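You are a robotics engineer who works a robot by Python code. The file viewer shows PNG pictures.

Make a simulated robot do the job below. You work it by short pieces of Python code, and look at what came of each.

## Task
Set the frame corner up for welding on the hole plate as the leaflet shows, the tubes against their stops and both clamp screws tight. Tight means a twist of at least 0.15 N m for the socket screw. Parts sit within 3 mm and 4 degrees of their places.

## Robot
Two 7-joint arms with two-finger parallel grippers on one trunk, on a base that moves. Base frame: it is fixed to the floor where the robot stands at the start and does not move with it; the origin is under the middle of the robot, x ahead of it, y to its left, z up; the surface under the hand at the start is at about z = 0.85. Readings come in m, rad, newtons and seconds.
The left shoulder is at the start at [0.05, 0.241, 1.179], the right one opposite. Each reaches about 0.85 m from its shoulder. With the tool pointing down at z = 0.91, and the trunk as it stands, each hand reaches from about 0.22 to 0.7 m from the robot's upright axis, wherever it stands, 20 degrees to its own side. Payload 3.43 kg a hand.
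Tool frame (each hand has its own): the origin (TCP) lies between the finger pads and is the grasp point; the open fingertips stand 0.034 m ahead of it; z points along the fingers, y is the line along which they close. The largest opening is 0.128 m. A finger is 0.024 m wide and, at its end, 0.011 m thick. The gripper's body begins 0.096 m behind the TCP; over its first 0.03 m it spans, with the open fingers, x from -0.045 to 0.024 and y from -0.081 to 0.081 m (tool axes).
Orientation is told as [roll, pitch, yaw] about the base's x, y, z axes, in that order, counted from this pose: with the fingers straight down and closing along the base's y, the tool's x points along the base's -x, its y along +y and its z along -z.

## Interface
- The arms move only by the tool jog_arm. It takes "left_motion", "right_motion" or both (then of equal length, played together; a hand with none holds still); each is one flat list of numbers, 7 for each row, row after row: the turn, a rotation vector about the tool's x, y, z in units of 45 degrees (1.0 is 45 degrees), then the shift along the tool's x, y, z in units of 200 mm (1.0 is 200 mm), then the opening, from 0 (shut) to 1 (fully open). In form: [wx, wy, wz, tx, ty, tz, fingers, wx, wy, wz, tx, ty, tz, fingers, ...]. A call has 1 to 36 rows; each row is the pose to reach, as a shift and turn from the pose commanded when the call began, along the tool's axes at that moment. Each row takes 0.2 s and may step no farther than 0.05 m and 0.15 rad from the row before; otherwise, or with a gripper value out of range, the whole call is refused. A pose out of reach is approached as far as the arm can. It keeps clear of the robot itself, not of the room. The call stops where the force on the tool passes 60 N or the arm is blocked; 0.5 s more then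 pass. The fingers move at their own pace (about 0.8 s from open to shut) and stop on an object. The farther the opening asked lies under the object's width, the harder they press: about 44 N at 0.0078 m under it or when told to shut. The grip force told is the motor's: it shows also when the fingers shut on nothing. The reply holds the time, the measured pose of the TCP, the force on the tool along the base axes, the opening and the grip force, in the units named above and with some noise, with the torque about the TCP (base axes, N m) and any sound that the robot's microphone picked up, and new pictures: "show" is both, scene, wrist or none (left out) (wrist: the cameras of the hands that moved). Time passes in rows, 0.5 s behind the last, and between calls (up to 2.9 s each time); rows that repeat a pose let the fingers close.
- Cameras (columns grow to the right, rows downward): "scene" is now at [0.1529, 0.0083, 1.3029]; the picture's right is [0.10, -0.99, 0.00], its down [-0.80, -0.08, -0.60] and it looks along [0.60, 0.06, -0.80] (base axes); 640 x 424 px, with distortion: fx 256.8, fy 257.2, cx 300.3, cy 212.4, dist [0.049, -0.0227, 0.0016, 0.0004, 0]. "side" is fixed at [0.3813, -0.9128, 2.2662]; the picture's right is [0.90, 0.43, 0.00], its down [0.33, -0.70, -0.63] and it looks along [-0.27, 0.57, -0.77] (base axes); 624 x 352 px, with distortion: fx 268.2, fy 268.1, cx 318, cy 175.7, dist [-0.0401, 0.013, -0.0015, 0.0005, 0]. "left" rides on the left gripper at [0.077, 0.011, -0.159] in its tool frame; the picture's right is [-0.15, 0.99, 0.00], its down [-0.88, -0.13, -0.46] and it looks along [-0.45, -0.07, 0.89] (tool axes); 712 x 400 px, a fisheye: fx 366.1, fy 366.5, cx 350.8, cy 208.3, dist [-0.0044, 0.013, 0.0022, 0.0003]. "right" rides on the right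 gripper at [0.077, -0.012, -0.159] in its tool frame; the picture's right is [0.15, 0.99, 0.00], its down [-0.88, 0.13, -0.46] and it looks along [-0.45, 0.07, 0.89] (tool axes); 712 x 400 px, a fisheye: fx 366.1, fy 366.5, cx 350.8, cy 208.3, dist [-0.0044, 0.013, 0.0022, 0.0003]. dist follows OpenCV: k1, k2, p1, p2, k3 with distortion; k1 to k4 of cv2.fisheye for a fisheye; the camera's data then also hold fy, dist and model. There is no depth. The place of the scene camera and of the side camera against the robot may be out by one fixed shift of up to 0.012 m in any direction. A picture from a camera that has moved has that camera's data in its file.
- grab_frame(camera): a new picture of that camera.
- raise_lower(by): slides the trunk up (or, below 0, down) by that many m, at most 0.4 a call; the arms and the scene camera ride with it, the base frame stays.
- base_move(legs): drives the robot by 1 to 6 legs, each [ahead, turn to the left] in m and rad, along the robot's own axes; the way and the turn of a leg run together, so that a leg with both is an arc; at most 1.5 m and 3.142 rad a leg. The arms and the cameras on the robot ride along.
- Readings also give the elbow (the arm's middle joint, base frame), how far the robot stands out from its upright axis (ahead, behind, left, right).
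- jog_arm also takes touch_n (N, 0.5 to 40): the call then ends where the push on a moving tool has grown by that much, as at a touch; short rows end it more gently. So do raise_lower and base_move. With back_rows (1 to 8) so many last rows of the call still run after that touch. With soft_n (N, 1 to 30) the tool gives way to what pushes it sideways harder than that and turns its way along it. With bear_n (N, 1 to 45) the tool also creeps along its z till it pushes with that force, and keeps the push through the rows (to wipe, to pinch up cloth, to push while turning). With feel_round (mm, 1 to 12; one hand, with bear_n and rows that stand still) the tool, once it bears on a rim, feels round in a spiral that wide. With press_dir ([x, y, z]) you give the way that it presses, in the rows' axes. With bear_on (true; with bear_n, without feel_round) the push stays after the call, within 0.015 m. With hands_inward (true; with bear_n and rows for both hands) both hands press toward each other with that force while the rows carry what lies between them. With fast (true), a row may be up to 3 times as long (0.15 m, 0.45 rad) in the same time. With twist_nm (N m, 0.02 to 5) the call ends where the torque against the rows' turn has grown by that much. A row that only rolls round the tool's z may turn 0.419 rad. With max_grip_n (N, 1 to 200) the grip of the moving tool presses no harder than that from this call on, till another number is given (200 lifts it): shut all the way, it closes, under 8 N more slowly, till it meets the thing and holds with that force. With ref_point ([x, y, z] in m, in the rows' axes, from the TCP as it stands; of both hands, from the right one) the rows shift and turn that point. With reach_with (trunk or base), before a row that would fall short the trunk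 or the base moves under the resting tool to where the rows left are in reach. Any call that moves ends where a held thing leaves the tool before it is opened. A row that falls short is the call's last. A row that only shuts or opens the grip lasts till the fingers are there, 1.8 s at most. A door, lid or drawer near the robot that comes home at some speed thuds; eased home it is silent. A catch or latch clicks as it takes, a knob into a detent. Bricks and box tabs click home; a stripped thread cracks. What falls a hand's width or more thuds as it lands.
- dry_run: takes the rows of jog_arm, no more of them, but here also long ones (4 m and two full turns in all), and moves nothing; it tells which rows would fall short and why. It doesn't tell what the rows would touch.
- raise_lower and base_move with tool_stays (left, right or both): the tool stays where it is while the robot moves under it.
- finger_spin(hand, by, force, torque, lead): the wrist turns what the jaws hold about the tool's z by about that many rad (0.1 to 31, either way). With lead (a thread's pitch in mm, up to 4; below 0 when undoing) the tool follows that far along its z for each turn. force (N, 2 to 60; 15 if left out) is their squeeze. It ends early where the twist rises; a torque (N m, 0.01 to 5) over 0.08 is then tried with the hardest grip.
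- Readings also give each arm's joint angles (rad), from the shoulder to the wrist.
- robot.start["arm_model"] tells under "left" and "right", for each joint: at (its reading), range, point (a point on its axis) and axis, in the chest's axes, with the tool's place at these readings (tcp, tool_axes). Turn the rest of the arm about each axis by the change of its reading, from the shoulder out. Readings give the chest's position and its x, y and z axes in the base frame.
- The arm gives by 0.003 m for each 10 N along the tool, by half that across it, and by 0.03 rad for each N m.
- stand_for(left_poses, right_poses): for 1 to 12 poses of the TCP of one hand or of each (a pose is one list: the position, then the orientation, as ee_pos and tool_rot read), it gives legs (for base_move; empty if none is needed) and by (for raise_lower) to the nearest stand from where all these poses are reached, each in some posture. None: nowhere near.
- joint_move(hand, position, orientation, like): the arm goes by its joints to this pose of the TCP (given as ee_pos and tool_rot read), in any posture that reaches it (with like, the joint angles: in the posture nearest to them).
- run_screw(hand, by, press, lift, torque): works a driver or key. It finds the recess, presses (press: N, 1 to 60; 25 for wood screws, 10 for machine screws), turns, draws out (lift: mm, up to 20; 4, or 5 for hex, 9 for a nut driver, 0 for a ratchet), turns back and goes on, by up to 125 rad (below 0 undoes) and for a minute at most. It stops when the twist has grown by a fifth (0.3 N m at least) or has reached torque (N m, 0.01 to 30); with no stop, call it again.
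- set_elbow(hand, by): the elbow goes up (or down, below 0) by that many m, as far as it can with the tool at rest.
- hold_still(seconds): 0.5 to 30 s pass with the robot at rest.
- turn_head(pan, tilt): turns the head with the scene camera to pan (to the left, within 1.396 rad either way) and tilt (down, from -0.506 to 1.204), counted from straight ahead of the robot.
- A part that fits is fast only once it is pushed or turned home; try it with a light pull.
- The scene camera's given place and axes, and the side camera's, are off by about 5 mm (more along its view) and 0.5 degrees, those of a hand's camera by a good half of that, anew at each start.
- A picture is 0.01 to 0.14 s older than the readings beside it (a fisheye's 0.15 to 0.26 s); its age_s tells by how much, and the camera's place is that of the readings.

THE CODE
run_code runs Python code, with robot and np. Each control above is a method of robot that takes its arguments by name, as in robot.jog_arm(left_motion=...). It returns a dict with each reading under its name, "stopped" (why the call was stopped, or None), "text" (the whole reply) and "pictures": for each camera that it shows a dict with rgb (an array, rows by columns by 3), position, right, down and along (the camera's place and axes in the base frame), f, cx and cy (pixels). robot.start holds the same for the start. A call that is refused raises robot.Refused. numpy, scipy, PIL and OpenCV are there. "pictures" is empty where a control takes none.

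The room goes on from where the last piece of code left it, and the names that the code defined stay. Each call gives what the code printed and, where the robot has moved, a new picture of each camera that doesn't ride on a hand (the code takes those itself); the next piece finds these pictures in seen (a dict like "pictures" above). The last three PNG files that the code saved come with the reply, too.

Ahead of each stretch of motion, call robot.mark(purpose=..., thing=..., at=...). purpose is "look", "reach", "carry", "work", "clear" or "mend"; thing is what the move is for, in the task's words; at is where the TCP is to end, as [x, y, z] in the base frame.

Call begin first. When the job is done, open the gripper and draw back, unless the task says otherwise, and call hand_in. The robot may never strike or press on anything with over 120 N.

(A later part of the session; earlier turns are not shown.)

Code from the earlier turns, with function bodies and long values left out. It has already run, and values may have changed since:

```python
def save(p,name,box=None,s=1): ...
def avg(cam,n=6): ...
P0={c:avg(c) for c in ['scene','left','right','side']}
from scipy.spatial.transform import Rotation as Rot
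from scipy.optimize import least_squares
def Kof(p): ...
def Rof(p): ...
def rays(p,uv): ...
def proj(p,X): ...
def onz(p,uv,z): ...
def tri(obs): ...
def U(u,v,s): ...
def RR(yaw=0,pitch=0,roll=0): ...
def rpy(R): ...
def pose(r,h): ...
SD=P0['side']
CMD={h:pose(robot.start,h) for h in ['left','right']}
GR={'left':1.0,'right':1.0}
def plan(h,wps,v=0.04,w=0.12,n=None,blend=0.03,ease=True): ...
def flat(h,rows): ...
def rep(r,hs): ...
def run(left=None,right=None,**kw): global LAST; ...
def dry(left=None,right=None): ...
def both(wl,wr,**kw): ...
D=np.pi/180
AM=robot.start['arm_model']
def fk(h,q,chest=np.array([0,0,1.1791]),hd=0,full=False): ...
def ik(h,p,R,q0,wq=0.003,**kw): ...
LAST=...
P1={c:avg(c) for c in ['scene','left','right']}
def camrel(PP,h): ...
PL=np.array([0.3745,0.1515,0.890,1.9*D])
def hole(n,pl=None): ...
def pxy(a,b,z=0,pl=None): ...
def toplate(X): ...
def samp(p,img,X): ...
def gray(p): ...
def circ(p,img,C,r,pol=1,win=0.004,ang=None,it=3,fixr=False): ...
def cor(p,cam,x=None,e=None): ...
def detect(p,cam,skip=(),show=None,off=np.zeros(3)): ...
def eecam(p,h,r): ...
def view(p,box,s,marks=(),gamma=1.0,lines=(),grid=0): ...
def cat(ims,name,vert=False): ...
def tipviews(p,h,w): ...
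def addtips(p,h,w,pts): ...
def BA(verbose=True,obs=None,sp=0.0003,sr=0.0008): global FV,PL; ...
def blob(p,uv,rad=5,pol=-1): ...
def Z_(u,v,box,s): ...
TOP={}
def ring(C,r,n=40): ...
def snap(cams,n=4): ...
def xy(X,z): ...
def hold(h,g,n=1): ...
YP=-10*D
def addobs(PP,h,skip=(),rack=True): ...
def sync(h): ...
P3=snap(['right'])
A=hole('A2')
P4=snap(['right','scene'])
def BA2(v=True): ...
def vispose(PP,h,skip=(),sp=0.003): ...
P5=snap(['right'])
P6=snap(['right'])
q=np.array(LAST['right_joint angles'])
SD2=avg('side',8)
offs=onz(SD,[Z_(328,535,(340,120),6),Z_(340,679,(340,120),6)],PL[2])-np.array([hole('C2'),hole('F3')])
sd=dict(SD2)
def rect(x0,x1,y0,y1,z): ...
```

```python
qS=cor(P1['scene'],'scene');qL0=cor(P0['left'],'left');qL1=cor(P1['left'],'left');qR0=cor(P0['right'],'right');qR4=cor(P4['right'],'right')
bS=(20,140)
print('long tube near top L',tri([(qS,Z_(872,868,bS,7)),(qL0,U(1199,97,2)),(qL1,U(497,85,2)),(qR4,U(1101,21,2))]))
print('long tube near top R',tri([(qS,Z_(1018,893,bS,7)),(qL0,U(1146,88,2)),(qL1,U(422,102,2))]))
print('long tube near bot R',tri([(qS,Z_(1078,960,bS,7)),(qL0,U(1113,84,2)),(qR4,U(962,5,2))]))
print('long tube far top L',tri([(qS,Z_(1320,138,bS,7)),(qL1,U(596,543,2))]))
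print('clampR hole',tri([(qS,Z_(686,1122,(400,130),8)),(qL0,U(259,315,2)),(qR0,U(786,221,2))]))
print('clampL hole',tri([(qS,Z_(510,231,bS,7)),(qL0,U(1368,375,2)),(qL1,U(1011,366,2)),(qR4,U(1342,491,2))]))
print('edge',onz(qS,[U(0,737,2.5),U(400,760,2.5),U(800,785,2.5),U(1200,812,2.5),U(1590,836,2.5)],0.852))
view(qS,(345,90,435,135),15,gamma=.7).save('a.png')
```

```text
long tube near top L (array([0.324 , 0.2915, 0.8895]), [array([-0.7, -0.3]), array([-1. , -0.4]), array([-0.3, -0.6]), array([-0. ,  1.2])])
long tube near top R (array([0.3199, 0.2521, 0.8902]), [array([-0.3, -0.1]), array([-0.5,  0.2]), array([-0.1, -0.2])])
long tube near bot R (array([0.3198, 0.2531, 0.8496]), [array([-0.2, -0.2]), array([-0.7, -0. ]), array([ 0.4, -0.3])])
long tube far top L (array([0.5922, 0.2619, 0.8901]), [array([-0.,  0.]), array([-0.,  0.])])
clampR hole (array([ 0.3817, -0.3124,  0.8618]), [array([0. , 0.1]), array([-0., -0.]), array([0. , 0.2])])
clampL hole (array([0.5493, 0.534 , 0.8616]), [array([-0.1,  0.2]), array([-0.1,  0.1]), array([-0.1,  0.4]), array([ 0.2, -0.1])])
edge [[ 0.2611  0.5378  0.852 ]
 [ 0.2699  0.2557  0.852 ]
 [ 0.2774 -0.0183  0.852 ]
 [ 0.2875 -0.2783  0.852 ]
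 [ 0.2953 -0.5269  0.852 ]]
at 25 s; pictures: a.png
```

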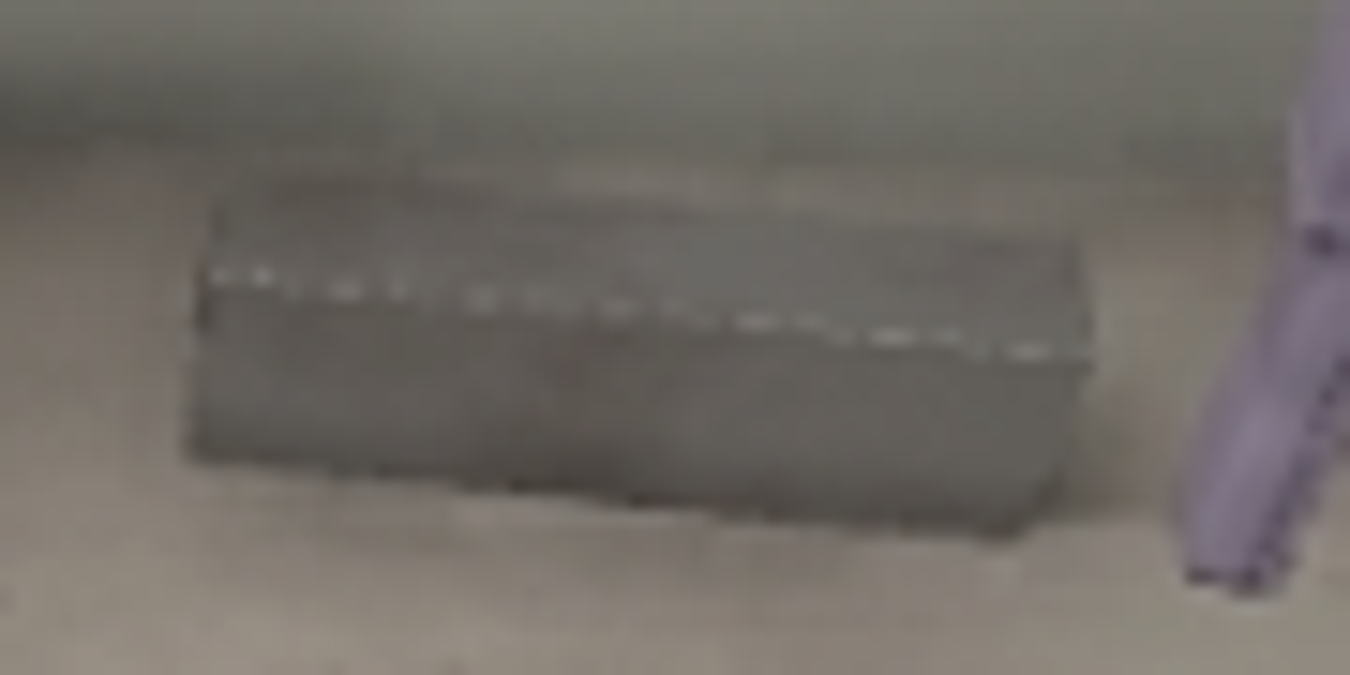

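```python
b=(345,90)
print('short top near',onz(qS,[Z_(200,272,b,15),Z_(1095,355,b,15)],0.890),'bottom near',onz(qS,[Z_(185,462,b,15),Z_(1020,545,b,15)],0.850),'far',onz(qS,[Z_(215,170,b,15),Z_(1075,242,b,15)],0.89))
print('back wall',onz(qS,[Z_(600,165,b,15),Z_(1200,190,b,15)],0.85))
need={'right':[('p4',xy(TOP['p4'],.97),0),('h2',xy(TOP['h2'],.97),0),('s2',xy(TOP['s2'],.97),0),('A4',xy(hole('A4'),.95),0),('B5',xy(hole('B5'),.95),0),('C2',xy(hole('C2'),.98),0),('D2',xy(hole('D2'),.95),0),('F2',xy(hole('F2'),.95),0),
 ('short',np.array([.84,-.17,.895]),-95),('short_up',np.array([.84,-.17,.96]),-95),('shortP',pxy(.07,-.032,.04),0),('clampR',np.array([.39,-.30,.886]),60)],
 'left':[('long',np.array([.457,.257,.895]),-6),('longP',pxy(.168,-.147,.04),-88),('clampL',np.array([.53,.535,.886]),0),('clampLP',pxy(.05,-.08,.075),-88)]}
AM['right']['range'][1][0]=-0.27;AM['left']['range'][1][0]=-0.27
qn={'right':np.array([1.8,.5,-1.8,1.2,1.8,-1.5,.6]),'left':np.array([2.0,.6,-1.65,1.6,1.8,-1.7,.5])}
def test(bx,by,th):
    out=[]
    for h in need:
        for n,X,yw in need[h]:
            q,e=ik(h,X,RR(yw*D),qn[h],wq=3e-4,chest=np.array([bx,by,1.179]),hd=th)
            out.append('%s:%.2f/%.2f%s'%(n,q[1],q[3],' MISS%.3f'%e if e>0.001 else ''))
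    print('%.3f %.3f %.0f'%(bx,by,th/D),' '.join(out))
for L_,th in [(.10,25),(.10,30),(.085,35),(.12,22)]:
    th*=D;test(L_*np.sin(th)/th,L_*(1-np.cos(th))/th,th)
```

```text
short top near [[ 0.8439 -0.0975  0.89  ]
 [ 0.8299 -0.2604  0.89  ]] bottom near [[ 0.8435 -0.102   0.85  ]
 [ 0.8296 -0.2609  0.85  ]] far [[ 0.8796 -0.1017  0.89  ]
 [ 0.8675 -0.2629  0.89  ]]
back wall [[ 0.9586 -0.1936  0.85  ]
 [ 0.9587 -0.3179  0.85  ]]
0.097 0.021 25 p4:1.72/1.59 h2:1.94/1.86 s2:2.14/2.18 A4:0.38/1.71 B5:0.54/1.70 C2:0.63/2.28 D2:0.82/2.42 F2:1.14/2.50 MISS0.023 short:0.68/0.55 short_up:0.70/0.58 shortP:0.43/2.04 clampR:2.32/2.50 MISS0.024 long:0.40/1.76 longP:-0.26/1.22 MISS0.040 clampL:0.52/0.92 clampLP:-0.07/1.71
0.095 0.026 30 p4:1.87/1.61 h2:2.09/1.87 s2:2.30/2.19 A4:0.52/1.82 B5:0.69/1.81 C2:0.76/2.37 D2:0.96/2.50 F2:1.31/2.50 MISS0.039 short:0.89/0.75 short_up:0.90/0.76 shortP:0.55/2.13 clampR:2.56/2.50 MISS0.023 long:0.27/1.66 longP:-0.26/1.29 MISS0.068 clampL:0.32/0.73 clampLP:-0.17/1.62
0.080 0.025 35 p4:1.96/1.57 h2:2.18/1.83 s2:2.40/2.15 A4:0.65/1.87 B5:0.83/1.85 C2:0.90/2.41 D2:1.11/2.50 MISS0.008 F2:1.58/2.50 MISS0.042 short:1.00/0.74 short_up:1.01/0.76 shortP:0.69/2.17 clampR:2.56/2.50 MISS0.014 long:0.12/1.48 longP:-0.26/1.32 MISS0.099 clampL:-0.07/0.13 MISS0.006 clampLP:-0.26/1.49 MISS0.005
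0.117 0.023 22 p4:1.69/1.64 h2:1.91/1.91 s2:2.11/2.23 A4:0.31/1.72 B5:0.47/1.72 C2:0.54/2.29 D2:0.73/2.43 F2:0.99/2.50 MISS0.028 short:0.68/0.68 short_up:0.69/0.70 shortP:0.34/2.04 clampR:2.26/2.50 MISS0.032 long:0.51/1.90 longP:-0.26/1.24 MISS0.017 clampL:0.70/1.15 clampLP:0.00/1.83
at 25 s; pictures: none, as the robot has not moved
```

```python
need['right']=[x for x in need['right'] if not x[0].startswith('short') or x[0]=='shortP']
for L_,th in [(.06,3),(.06,6),(.08,1),(.08,4),(.08,8),(.10,1),(.10,4)]:
    th*=D;test(L_*np.sin(th)/th,L_*(1-np.cos(th))/th,th)
for bx,th in [(.08,35),(.08,40),(.08,45),(.09,35)]:
    q,e=ik('right',np.array([.856,-.18,.895]),RR(-95*D),qn['right'],wq=3e-4,chest=np.array([bx,0.003,1.179]),hd=th*D);print(bx,th,np.round(q,2),e)
```

```text
0.060 0.002 3 p4:0.86/1.08 h2:1.11/1.48 s2:1.29/1.86 A4:-0.25/0.98 B5:-0.15/0.92 C2:0.15/1.77 D2:0.30/1.91 F2:0.64/2.11 shortP:-0.08/1.48 clampR:1.39/2.32 long:0.94/2.00 longP:0.09/1.31 clampL:1.12/1.21 clampLP:0.41/1.96
0.060 0.003 6 p4:0.97/1.15 h2:1.21/1.53 s2:1.39/1.91 A4:-0.16/1.07 B5:-0.06/1.02 C2:0.21/1.82 D2:0.37/1.97 F2:0.72/2.16 shortP:-0.01/1.54 clampR:1.50/2.36 long:0.85/1.95 longP:0.01/1.23 clampL:1.02/1.15 clampLP:0.34/1.91
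0.080 0.001 1 p4:0.87/1.16 h2:1.10/1.54 s2:1.28/1.91 A4:-0.26/1.04 B5:-0.18/0.98 C2:0.10/1.80 D2:0.26/1.94 F2:0.60/2.15 shortP:-0.12/1.51 clampR:1.38/2.36 long:1.04/2.11 longP:0.17/1.45 clampL:1.25/1.35 clampLP:0.46/2.06
0.080 0.003 4 p4:0.97/1.22 h2:1.20/1.59 s2:1.38/1.96 A4:-0.19/1.12 B5:-0.08/1.08 C2:0.17/1.85 D2:0.33/2.00 F2:0.68/2.20 shortP:-0.06/1.57 clampR:1.48/2.40 long:0.95/2.06 longP:0.09/1.38 clampL:1.16/1.30 clampLP:0.39/2.01
0.080 0.006 8 p4:1.11/1.30 h2:1.34/1.64 s2:1.51/2.00 A4:-0.08/1.23 B5:0.04/1.20 C2:0.25/1.92 D2:0.42/2.07 F2:0.78/2.27 shortP:0.04/1.65 clampR:1.63/2.45 long:0.83/2.00 longP:-0.02/1.28 clampL:1.03/1.23 clampLP:0.30/1.94
0.100 0.001 1 p4:0.94/1.28 h2:1.17/1.63 s2:1.34/1.99 A4:-0.26/1.13 B5:-0.14/1.10 C2:0.10/1.86 D2:0.26/2.01 F2:0.61/2.22 shortP:-0.12/1.57 clampR:1.43/2.43 long:1.07/2.19 longP:0.19/1.54 clampL:1.32/1.43 clampLP:0.46/2.13
0.100 0.003 4 p4:1.04/1.34 h2:1.27/1.67 s2:1.44/2.03 A4:-0.18/1.21 B5:-0.05/1.19 C2:0.16/1.91 D2:0.32/2.06 F2:0.68/2.27 shortP:-0.06/1.63 clampR:1.54/2.47 long:0.98/2.14 longP:0.11/1.47 clampL:1.22/1.39 clampLP:0.39/2.08
0.08 35 [ 1.58  0.88 -1.91  0.54  1.86 -1.41  1.9 ] 5.141886839398501e-07
0.08 40 [ 1.64  1.08 -1.96  0.72  1.84 -1.38  1.96] 7.76626051295893e-07
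0.08 45 [ 1.68  1.26 -1.97  0.83  1.8  -1.38  1.99] 9.389239642811801e-07
0.09 35 [ 1.62  0.95 -1.94  0.68  1.85 -1.39  1.96] 6.969991362785728e-07
at 25 s; pictures: none, as the robot has not moved
```

```python
sync('right');p=CMD['right'][0]
th=7*D;Lg=0.075;b=np.array([Lg*np.sin(th)/th,Lg*(1-np.cos(th))/th,0])
H=Rot.from_euler('z',-th).apply(xy(TOP['p2'],1.0)-b)
robot.mark(purpose='clear',thing='stop pin in A2',at=list(xy(p,0.99)))
rows=hold('right',0.046)
GR['right']=0.046/.128
mv=plan('right',[(xy(p,0.975),None,None),(xy(p,1.005),None,None),(H,RR(YP-th),None)],blend=0.025)
GR['right']=0
r=run(right=rows+mv)
robot.mark(purpose='reach',thing='stop pin',at=list(xy(TOP['p2'],1.0)))
r=robot.base_move(legs=[[Lg,th]]);LAST=r;print(r['text']);sync('left');sync('right')
P7=snap(['right','scene','left'])
```

```text
t 29.9 stopped None
  right pos [0.5266, -0.327, 0.9978] rot [0.003, 0.0, -0.297] F [0.6, -0.5, -0.3] M [-0.01, 0.01, -0.02] w 0.0456 gf 0.0 
    q [1.82, 0.869, -1.785, 1.428, 1.733, -1.571, 0.841] cmd [ 0.5275 -0.3282  1.    ]
  | right joints allow a turn about the tool's z of: [2.094, -3.84]
time_s: 31.3
left_ee_pos: [0.4485, 0.4252, 1.089]
left_tool_rot: [0.004, -0.004, 0.035]
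left_force: [-0.7, -0.4, -0.4]
left_moment: [-0.03, 0.0, 0.0]
left_width: 0.0752
left_grasp_force: 0.1
left_joint angles: [2.004, 1.176, -1.648, 1.768, 1.796, -1.854, 0.531]
left_elbow: [0.1858, 0.5403, 1.2413]
right_ee_pos: [0.6374, -0.2548, 0.9976]
right_tool_rot: [0.001, 0.0, -0.177]
right_force: [0.6, 0.0, 0.0]
right_moment: [0.01, -0.04, -0.02]
right_width: 0.0456
right_grasp_force: 0.0
right_joint angles: [1.82, 0.869, -1.784, 1.431, 1.733, -1.571, 0.846]
right_elbow: [0.3885, -0.4254, 1.2302]
trunk travel left (down, up): [-0.353, 0.048]
robot x, y, heading: [0.0697, 0.004, 0.12]
stands out: [0.574, 0.28, 0.582, 0.531]
chest position: [0.0749, 0.0056, 1.1812]
chest axes: [[0.9926, 0.121, -0.0003], [-0.121, 0.9926, -0.0002], [0.0002, 0.0002, 1.0]]
head pan, tilt: [0.099, 0.929]
at 31 s; pictures: scene, side
```

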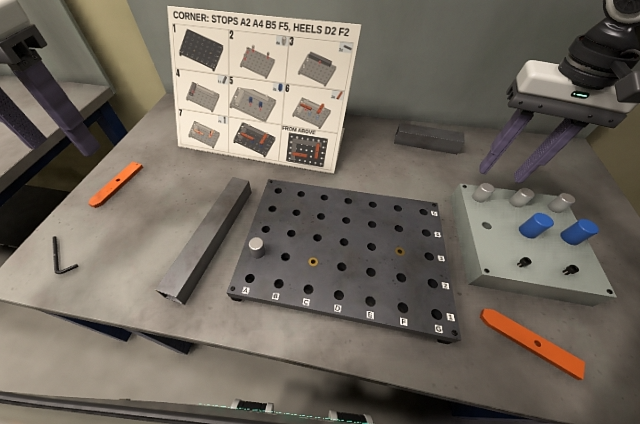

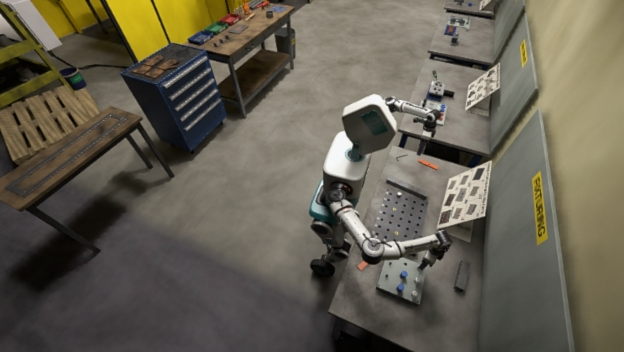

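```python
t7,R7=vispose(P7,'right',sp=0.005);vispose(P7,'left',skip=('A2',),sp=0.005)
def regscene(PP,skip=()):
    p=PP['scene'];p.pop('e',None)
    for k in range(3):
        H,_=detect(p,'scene',skip);X=[hole(n) for n in H];uv=list(H.values())
        s=least_squares(lambda e:np.r_[((proj(cor(p,'scene',e=e),X)-np.array(uv))/0.15).ravel(),e/np.array([.004]*3+[.002]*3)],np.zeros(6),x_scale=1e-3,loss='soft_l1');p['e']=s.x
    print('scene',len(H),np.round(s.x*1e3,1));return cor(p,'scene')
qS7=regscene(P7,('A2',))
view(qS7,(160,0,370,180),7).save('a.png')
q=cor(P7['right'],'right');view(q,(0,0,712,400),2,lines=[ring(TOP[n],.0125) for n in ('p2','p3','p4')]).save('b.png')
```

```text
vis right 8 marks; tcp [ 0.6372 -0.2559  0.9999] rot [ 0.0016 -0.0001 -0.1797] minus reading mm [-0.2 -1.1  2.3]
vis left 17 marks; tcp [0.4476 0.4236 1.0911] rot [ 0.0047 -0.0038  0.0353] minus reading mm [-0.9 -1.6  2.1]
scene 29 [-0.9  0.8 -0.5 -1.1 -0.7 -0.9]
at 31 s; pictures: a.png, b.png
```

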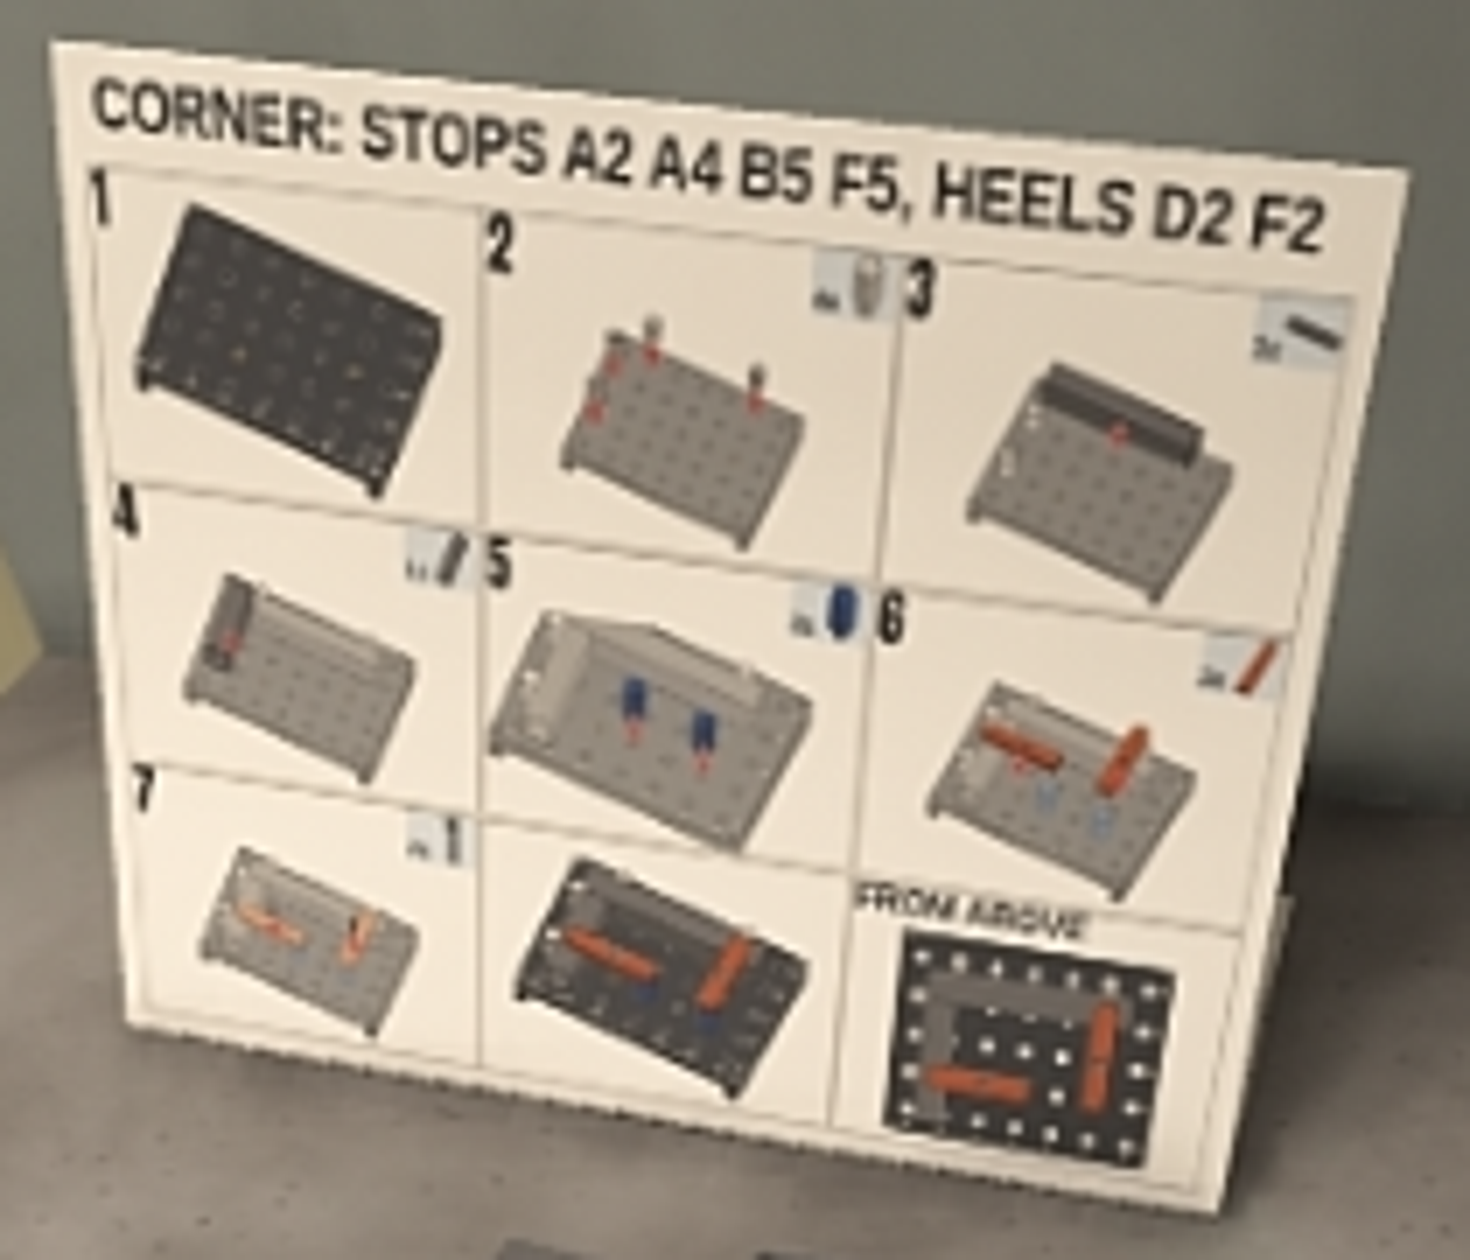

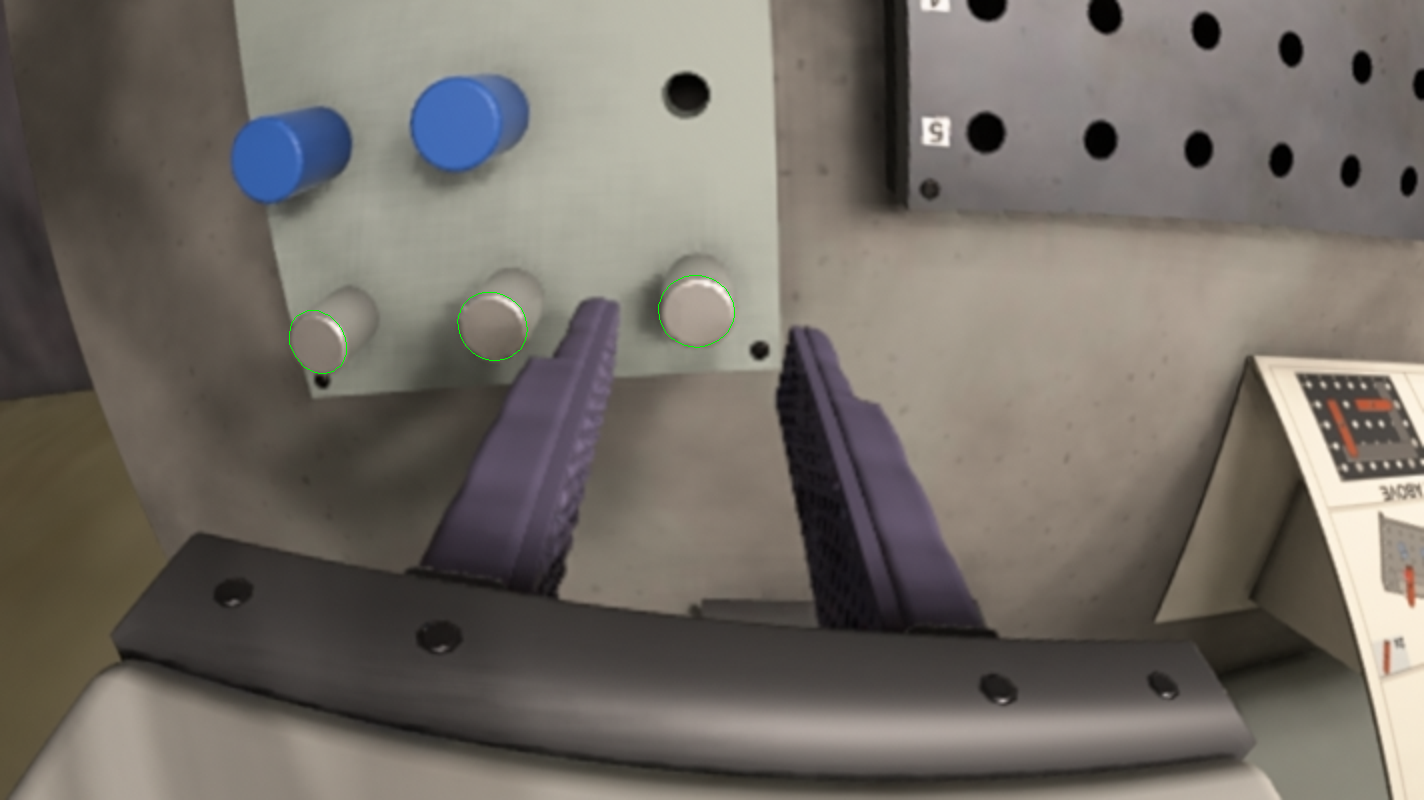

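```python
def grip_peg(n,z,op,PP=None):
    if PP is not None: CMD['right']=PP['vis_right']
    rows=plan('right',[(xy(TOP[n],z+0.03),RR(YP),op),(xy(TOP[n],z),RR(YP),op)],v=0.025,blend=0)
    rows+=[(rows[-1][0],rows[-1][1],0.0)]
    r=run(right=rows);G=snap(['right']);vispose(G,'right');return G
def peg_in_hand(PP,n,G,rad=0.0125):
    t,R=PP['vis_right'];q=cor(PP['right'],'right');dz=G['vis_right'][0][2]-(TOP[n][2]+0.0002)
    C=t+R@np.array([0,0,dz]);c=circ(q,gray(q),C,rad,0,0.002,ang=np.linspace(-1.2,1.2,30)+rpy(R)[2],fixr=True)
    o=R.T@(c[0]-t);print('peg in tool mm',o*1e3,c[2:]);return o
def carry_peg(G,hn,zlift=0.06,hover=0.024):
    p=CMD['right'][0];A=hole(hn);seat=G['vis_right'][0][2]-0.897+PL[2]
    off=CMD['right'][0][2]-G['vis_right'][0][2]
    rows=plan('right',[(p+[0,0,0.04],None,0),(p+[0,0,zlift+.005],None,0),(xy(A,seat+zlift+.005),RR(YP),0),(xy(A,seat+0.045),None,0)],v=0.04,blend=0.02)
    rows+=[(xy(A,seat+hover+off+dz),RR(YP),0) for dz in (0.009,0.002,0)]
    dry(right=rows)
    return rows,seat
robot.mark(purpose='reach',thing='stop pin',at=list(xy(TOP['p2'],0.936)))
G=grip_peg('p2',0.936,0.046,P7);peg_in_hand(G,'p2',G)
rows,seat=carry_peg(G,'A4');print(seat)
```

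```text
t 33.8 stopped None
  right pos [0.638, -0.2541, 0.9315] rot [0.002, 0.001, -0.171] F [0.0, 0.2, 0.2] M [0.04, 0.03, -0.01] w 0.0236 gf 43.8 
    q [1.693, 0.873, -1.799, 1.438, 1.669, -1.449, 0.843] cmd [ 0.6384 -0.2569  0.936 ]
  | right joints allow a turn about the tool's z of: [2.094, -3.84]
vis right 5 marks; tcp [ 0.6384 -0.2562  0.9331] rot [ 0.0019  0.0007 -0.1709] minus reading mm [ 0.4 -2.1  1.6]
peg in tool mm [0.2573 0.336  5.    ] (0.5184515984229934, 2.71924810581981)
dry: every row is in reach
0.9277447673716194
at 34 s; pictures: scene, side
```

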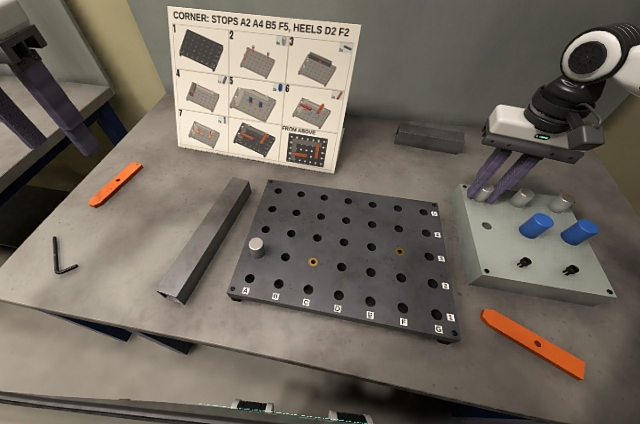

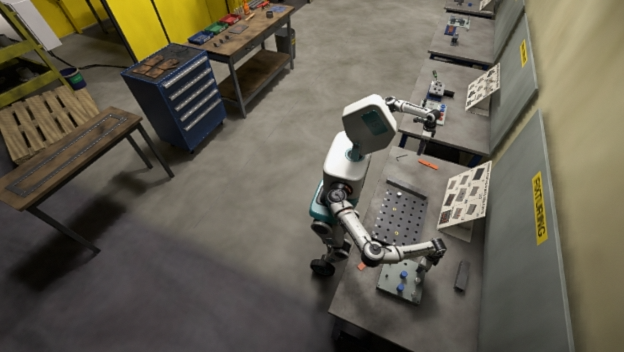

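```python
DONE=['A2']
robot.mark(purpose='carry',thing='stop pin to hole A4',at=list(xy(hole('A4'),seat)))
r=run(right=rows)
Hv=snap(['right']);t,R=vispose(Hv,'right',DONE);o=peg_in_hand(Hv,'p2',G)
tip=t+R@(o+[0,0,0.049]);print('tip - hole mm',(tip-hole('A4'))*1e3)
view(cor(Hv['right'],'right'),(0,0,712,400),2,lines=[ring(hole('A4'),.008),ring(tip,.008)]).save('a.png')
```

```text
t 37.9 stopped None
  right pos [0.5219, 0.1513, 0.9518] rot [0.002, -0.001, -0.171] F [1.0, -0.3, -1.4] M [-0.01, 0.02, 0.0] w 0.0236 gf 44.0 
    q [1.719, -0.112, -1.752, 1.183, 1.785, -1.447, 1.559] cmd [0.5231 0.1507 0.9546]
  | right joints allow a turn about the tool's z of: [1.396, -4.538]
vis right 20 marks; tcp [0.5215 0.1512 0.9523] rot [ 0.0033  0.0017 -0.1709] minus reading mm [-0.4 -0.1  0.5]
peg in tool mm [-0.3004  0.4536  5.0002] (0.4020597112427868, 2.9207360029514104)
tip - hole mm [-1.3008  1.1193  6.7145]
at 38 s; pictures: scene, side, a.png
```

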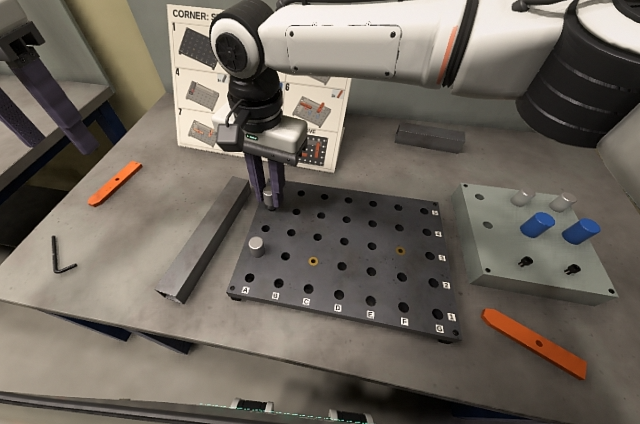

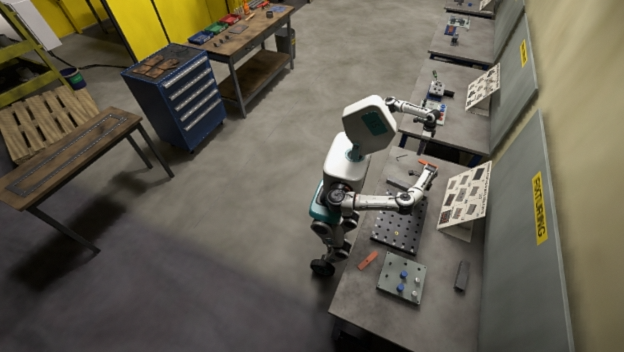

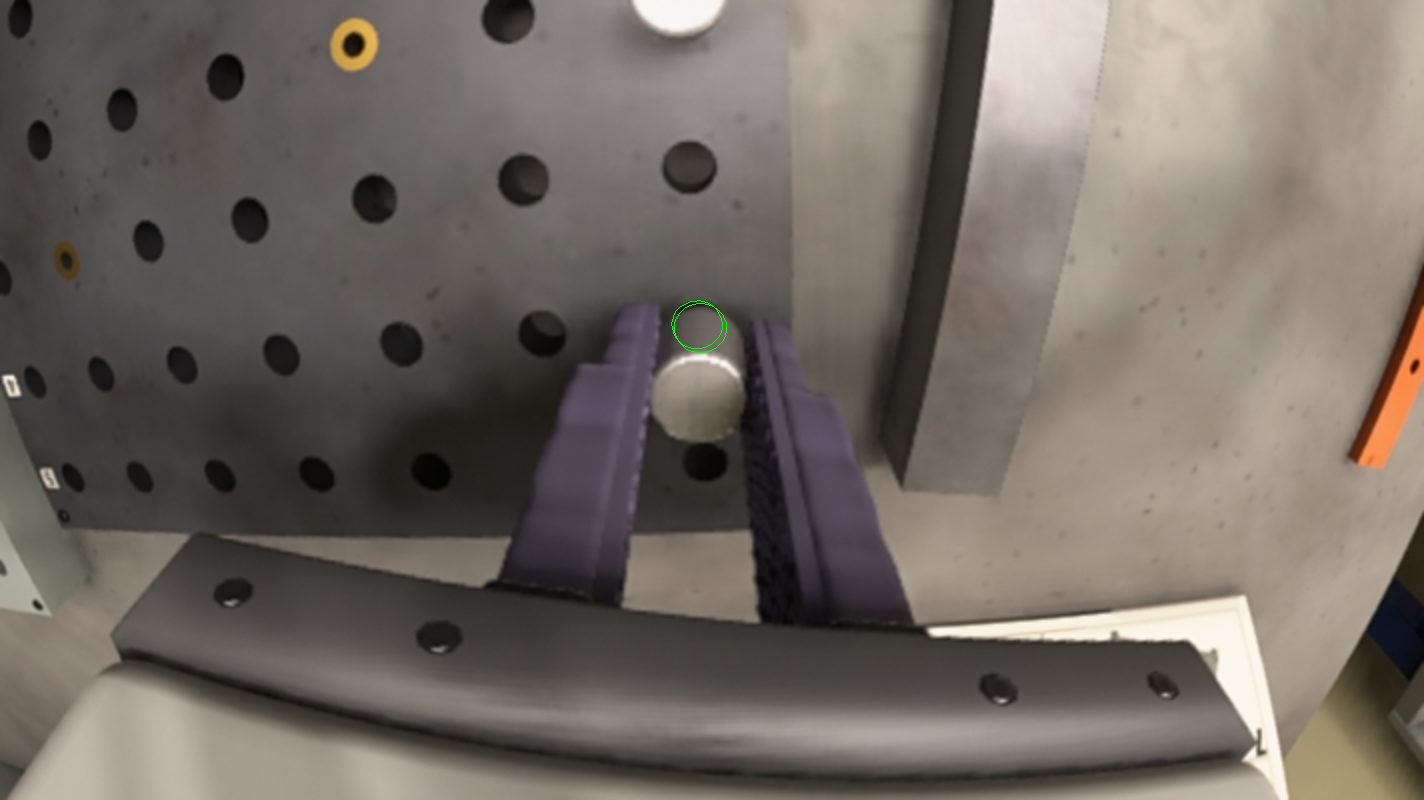

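```python
t,R=P6['vis_right'];print('true in P6',R.T@(hole('A2')+[0,0,.03]-t)*1e3, 'tip',R.T@(hole('A2')+[0,0,-.019]-t)*1e3)
for PP in (P3,P4,P5,P6): peg_in_hand(PP,'p1',P3)
ims=[]
for PP,n,GG in ((P6,'p1',P3),(G,'p2',G),(Hv,'p2',G)):
    t,R=PP['vis_right'];q=cor(PP['right'],'right');dz=GG['vis_right'][0][2]-(TOP[n][2]+0.0002)
    ims.append(view(q,(318,140,382,232),8,lines=[ring(t+R@np.array([0,0,dz]),.0125),ring(t+R@np.array([0,0,dz+.030]),.0125)],gamma=.7))
cat(ims,'a.png')
```

```text
true in P6 [-1.7671  0.1972 11.5532] tip [-1.0059 -0.5355 60.5418]
peg in tool mm [-0.4498  0.1413 10.1154] (0.6284989676641886, 2.1721973689593437)
peg in tool mm [-0.9683  0.3234 10.1181] (0.6206108131513342, 2.6630799230067104)
peg in tool mm [-1.0145  0.3245 10.1172] (0.7273056662749862, 2.2651149467750527)
peg in tool mm [-0.9552  0.1249 10.1322] (0.6661741887971493, 2.1526217493264492)
at 38 s; pictures: a.png
```

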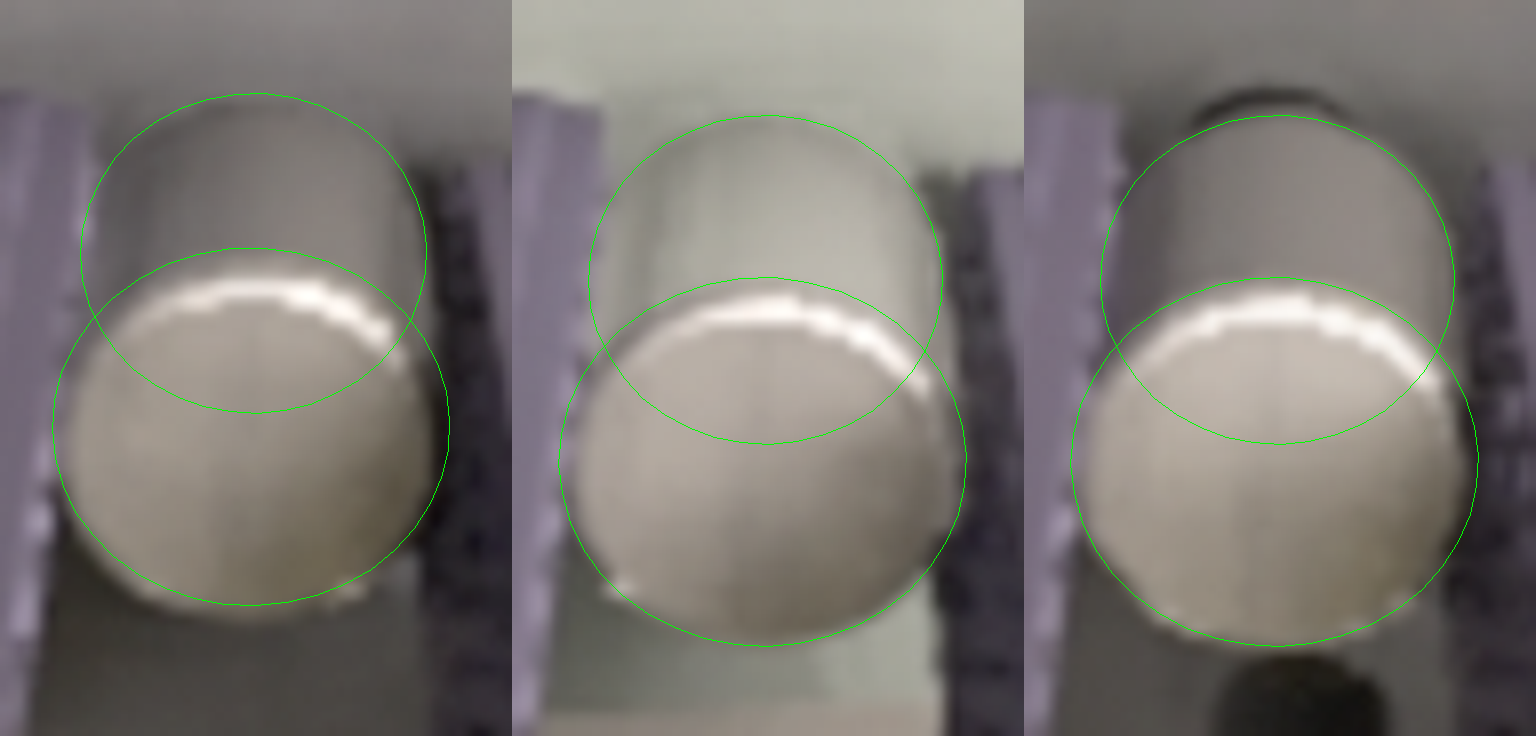

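```python
def insert(Hv,hn,tip,seat,gain=1.0,touch=8):
    t,R=Hv['vis_right'];CMD['right']=(t,R);d=(hole(hn)-tip)*gain;d[2]=0
    R1=RR(rpy(R)[2])
    zs=[t[2]-0.001,t[2]-0.002]+list(np.linspace(t[2]-0.005,seat-0.004,6))
    rows=[(xy(t+d*(0.6 if i==0 else 1),z),R1,0) for i,z in enumerate(zs)]
    r=run(right=rows,touch_n=touch)
    E=snap(['right']);t2,R2=vispose(E,'right',DONE+[hn]);print('above seat mm %.1f'%((t2[2]-seat)*1e3),'moved',(t2-t)*1e3,'asked',d*1e3);return E
E=insert(Hv,'A4',tip,seat)
```

```text
t 39.8 stopped None
  right pos [0.5237, 0.1511, 0.9279] rot [0.003, 0.002, -0.169] F [-1.5, 1.2, 6.3] M [-0.01, 0.06, 0.02] w 0.0236 gf 43.6 
    q [1.674, -0.108, -1.772, 1.182, 1.749, -1.41, 1.557] cmd [0.5228 0.1501 0.9237]
  | right joints allow a turn about the tool's z of: [1.396, -4.538]
vis right 18 marks; tcp [0.523  0.1503 0.9278] rot [ 0.007   0.0031 -0.1698] minus reading mm [-0.7 -0.8 -0.1]
above seat mm 0.0 moved [  1.504   -0.9613 -24.5673] asked [ 1.3008 -1.1193  0.    ]
at 40 s; pictures: scene, side
```

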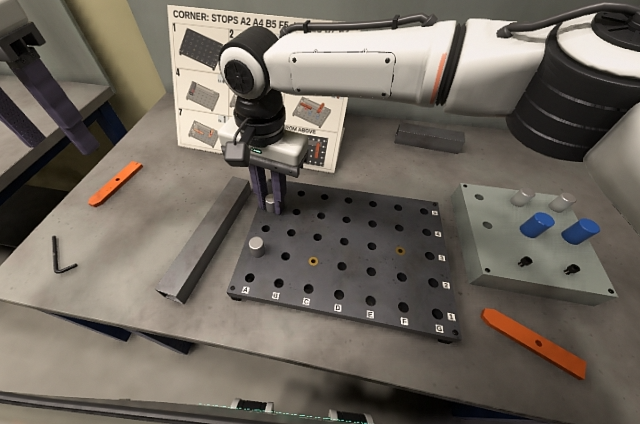

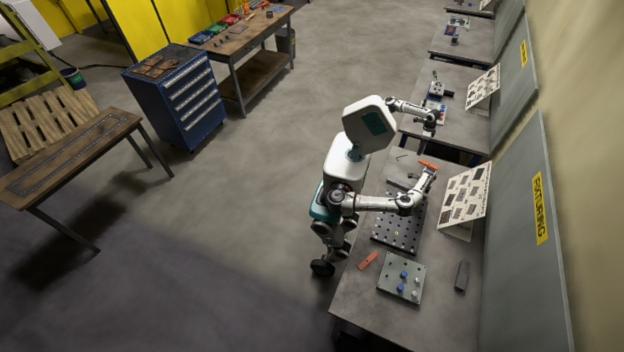

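```python
def leave_to(X,op,R=None,zc=None,unload=0.003,thing=''):
    p,Rc=CMD['right'];R=RR(YP) if R is None else R
    rows=[(p+[0,0,unload],Rc,0.0),(p+[0,0,unload],Rc,op/.128)] if unload else [(p,Rc,op/.128)]
    keep=CMD['right'];CMD['right']=(p+[0,0,unload],Rc);GR['right']=op/.128
    zc=p[2]+0.075 if zc is None else zc
    rows+=plan('right',[(p+[0,0,0.045],None,None),(xy(p,zc),None,None),(xy(X,zc),R,None),(X,None,None)],blend=0.025)
    CMD['right']=keep;return rows
DONE.append('A4')
robot.mark(purpose='reach',thing='stop pin',at=list(xy(TOP['p3'],0.938)))
r=run(right=leave_to(xy(TOP['p3'],0.975),0.046,zc=1.005))
Hv=snap(['right']);vispose(Hv,'right',DONE)
q=cor(Hv['right'],'right');view(q,(0,0,712,400),2,lines=[ring(TOP[n],.0125) for n in ('p3','p4')]).save('b.png')
```

```text
t 44.4 stopped None
  right pos [0.6405, -0.3278, 0.9777] rot [-0.004, -0.004, -0.178] F [0.5, 0.5, -0.3] M [0.01, 0.0, 0.01] w 0.0457 gf 0.1 
    q [1.792, 0.986, -1.798, 1.377, 1.695, -1.552, 0.674] cmd [ 0.6407 -0.3269  0.975 ]
  | right joints allow a turn about the tool's z of: [2.269, -3.665]
vis right 6 marks; tcp [ 0.6408 -0.3277  0.9812] rot [-0.0017 -0.0035 -0.1786] minus reading mm [0.3 0.1 3.5]
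at 44 s; pictures: scene, side, b.png
```

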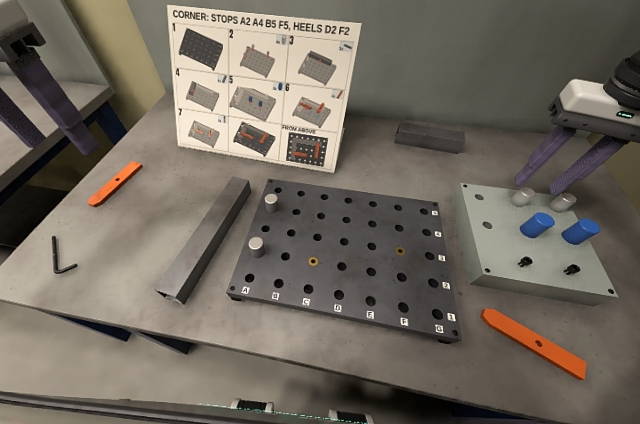

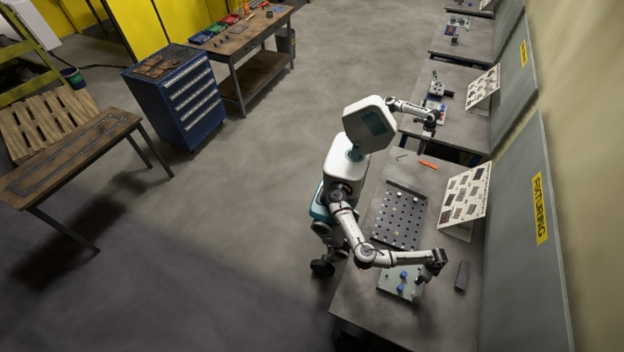

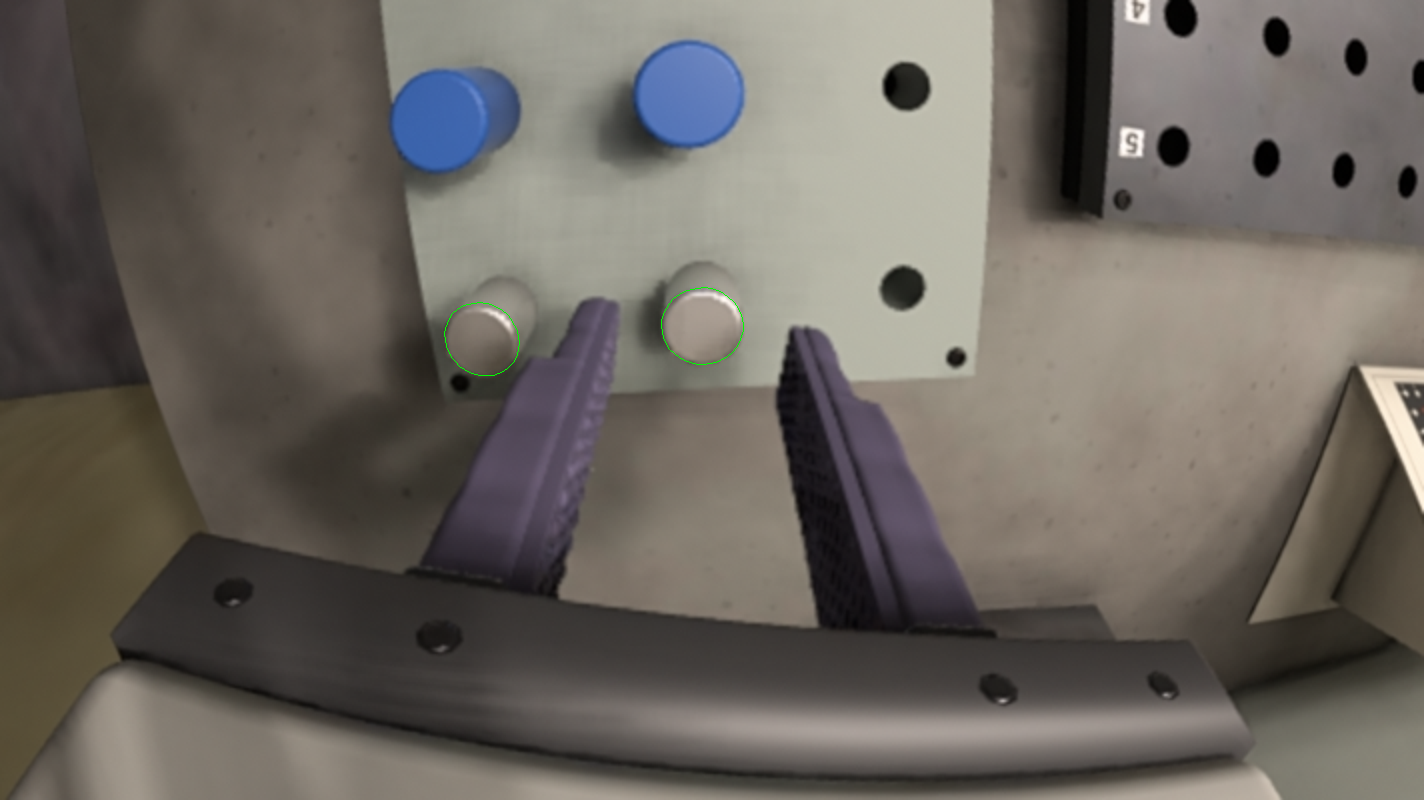

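```python
def fetch(n,hn,Hv,z,op,rad,headh,what):
    G=grip_peg(n,z,op,Hv);peg_in_hand(G,n,G,rad)
    assert abs(LAST['right_width']-2*rad)<0.004 and not LAST['stopped']
    rows,seat=carry_peg(G,hn,zlift=0.06 if headh<.035 else 0.075)
    robot.mark(purpose='carry',thing=what+' to hole '+hn,at=list(xy(hole(hn),seat)))
    r=run(right=rows)
    Hv=snap(['right']);t,R=vispose(Hv,'right',DONE);o=peg_in_hand(Hv,n,G,rad)
    tip=t+R@(o+[0,-0.0001,headh+0.020]);print('tip - hole mm',(tip-hole(hn))*1e3)
    view(cor(Hv['right'],'right'),(0,0,712,400),2,lines=[ring(hole(hn),.008),ring(t+R@o,rad)]).save('a.png')
    return G,Hv,tip,seat
G,Hv,tip,seat=fetch('p3','B5',Hv,0.938,0.046,0.0125,0.030,'stop pin')
```

```text
t 46.6 stopped None
  right pos [0.6386, -0.3268, 0.9329] rot [-0.003, 0.0, -0.172] F [-0.1, -0.3, 0.1] M [0.0, -0.05, 0.01] w 0.0236 gf 44.5 
    q [1.705, 0.993, -1.803, 1.391, 1.662, -1.464, 0.679] cmd [ 0.6407 -0.3269  0.938 ]
  | right joints allow a turn about the tool's z of: [2.269, -3.665]
vis right 4 marks; tcp [ 0.6389 -0.3267  0.9348] rot [-0.0027 -0.0003 -0.1721] minus reading mm [0.3 0.1 1.9]
peg in tool mm [-1.7502  0.1865  7.2728] (0.36771936193344823, 2.5087452853864876)
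dry: every row is in reach
t 50.5 stopped None
  right pos [0.5745, 0.1026, 0.9529] rot [-0.003, 0.0, -0.172] F [0.0, 0.1, -0.8] M [-0.05, 0.01, 0.03] w 0.0236 gf 44.1 
    q [1.693, 0.007, -1.738, 1.147, 1.751, -1.471, 1.414] cmd [0.5744 0.102  0.9566]
  | right joints allow a turn about the tool's z of: [1.571, -4.363]
vis right 15 marks; tcp [0.5735 0.1019 0.9541] rot [ 0.0008  0.     -0.1722] minus reading mm [-1.  -0.7  1.2]
peg in tool mm [-1.5285  0.1583  7.2729] (0.5522569379328052, 1.9159005006404253)
tip - hole mm [ 0.6745 -0.2362  5.1745]
at 51 s; pictures: scene, side, a.png
```

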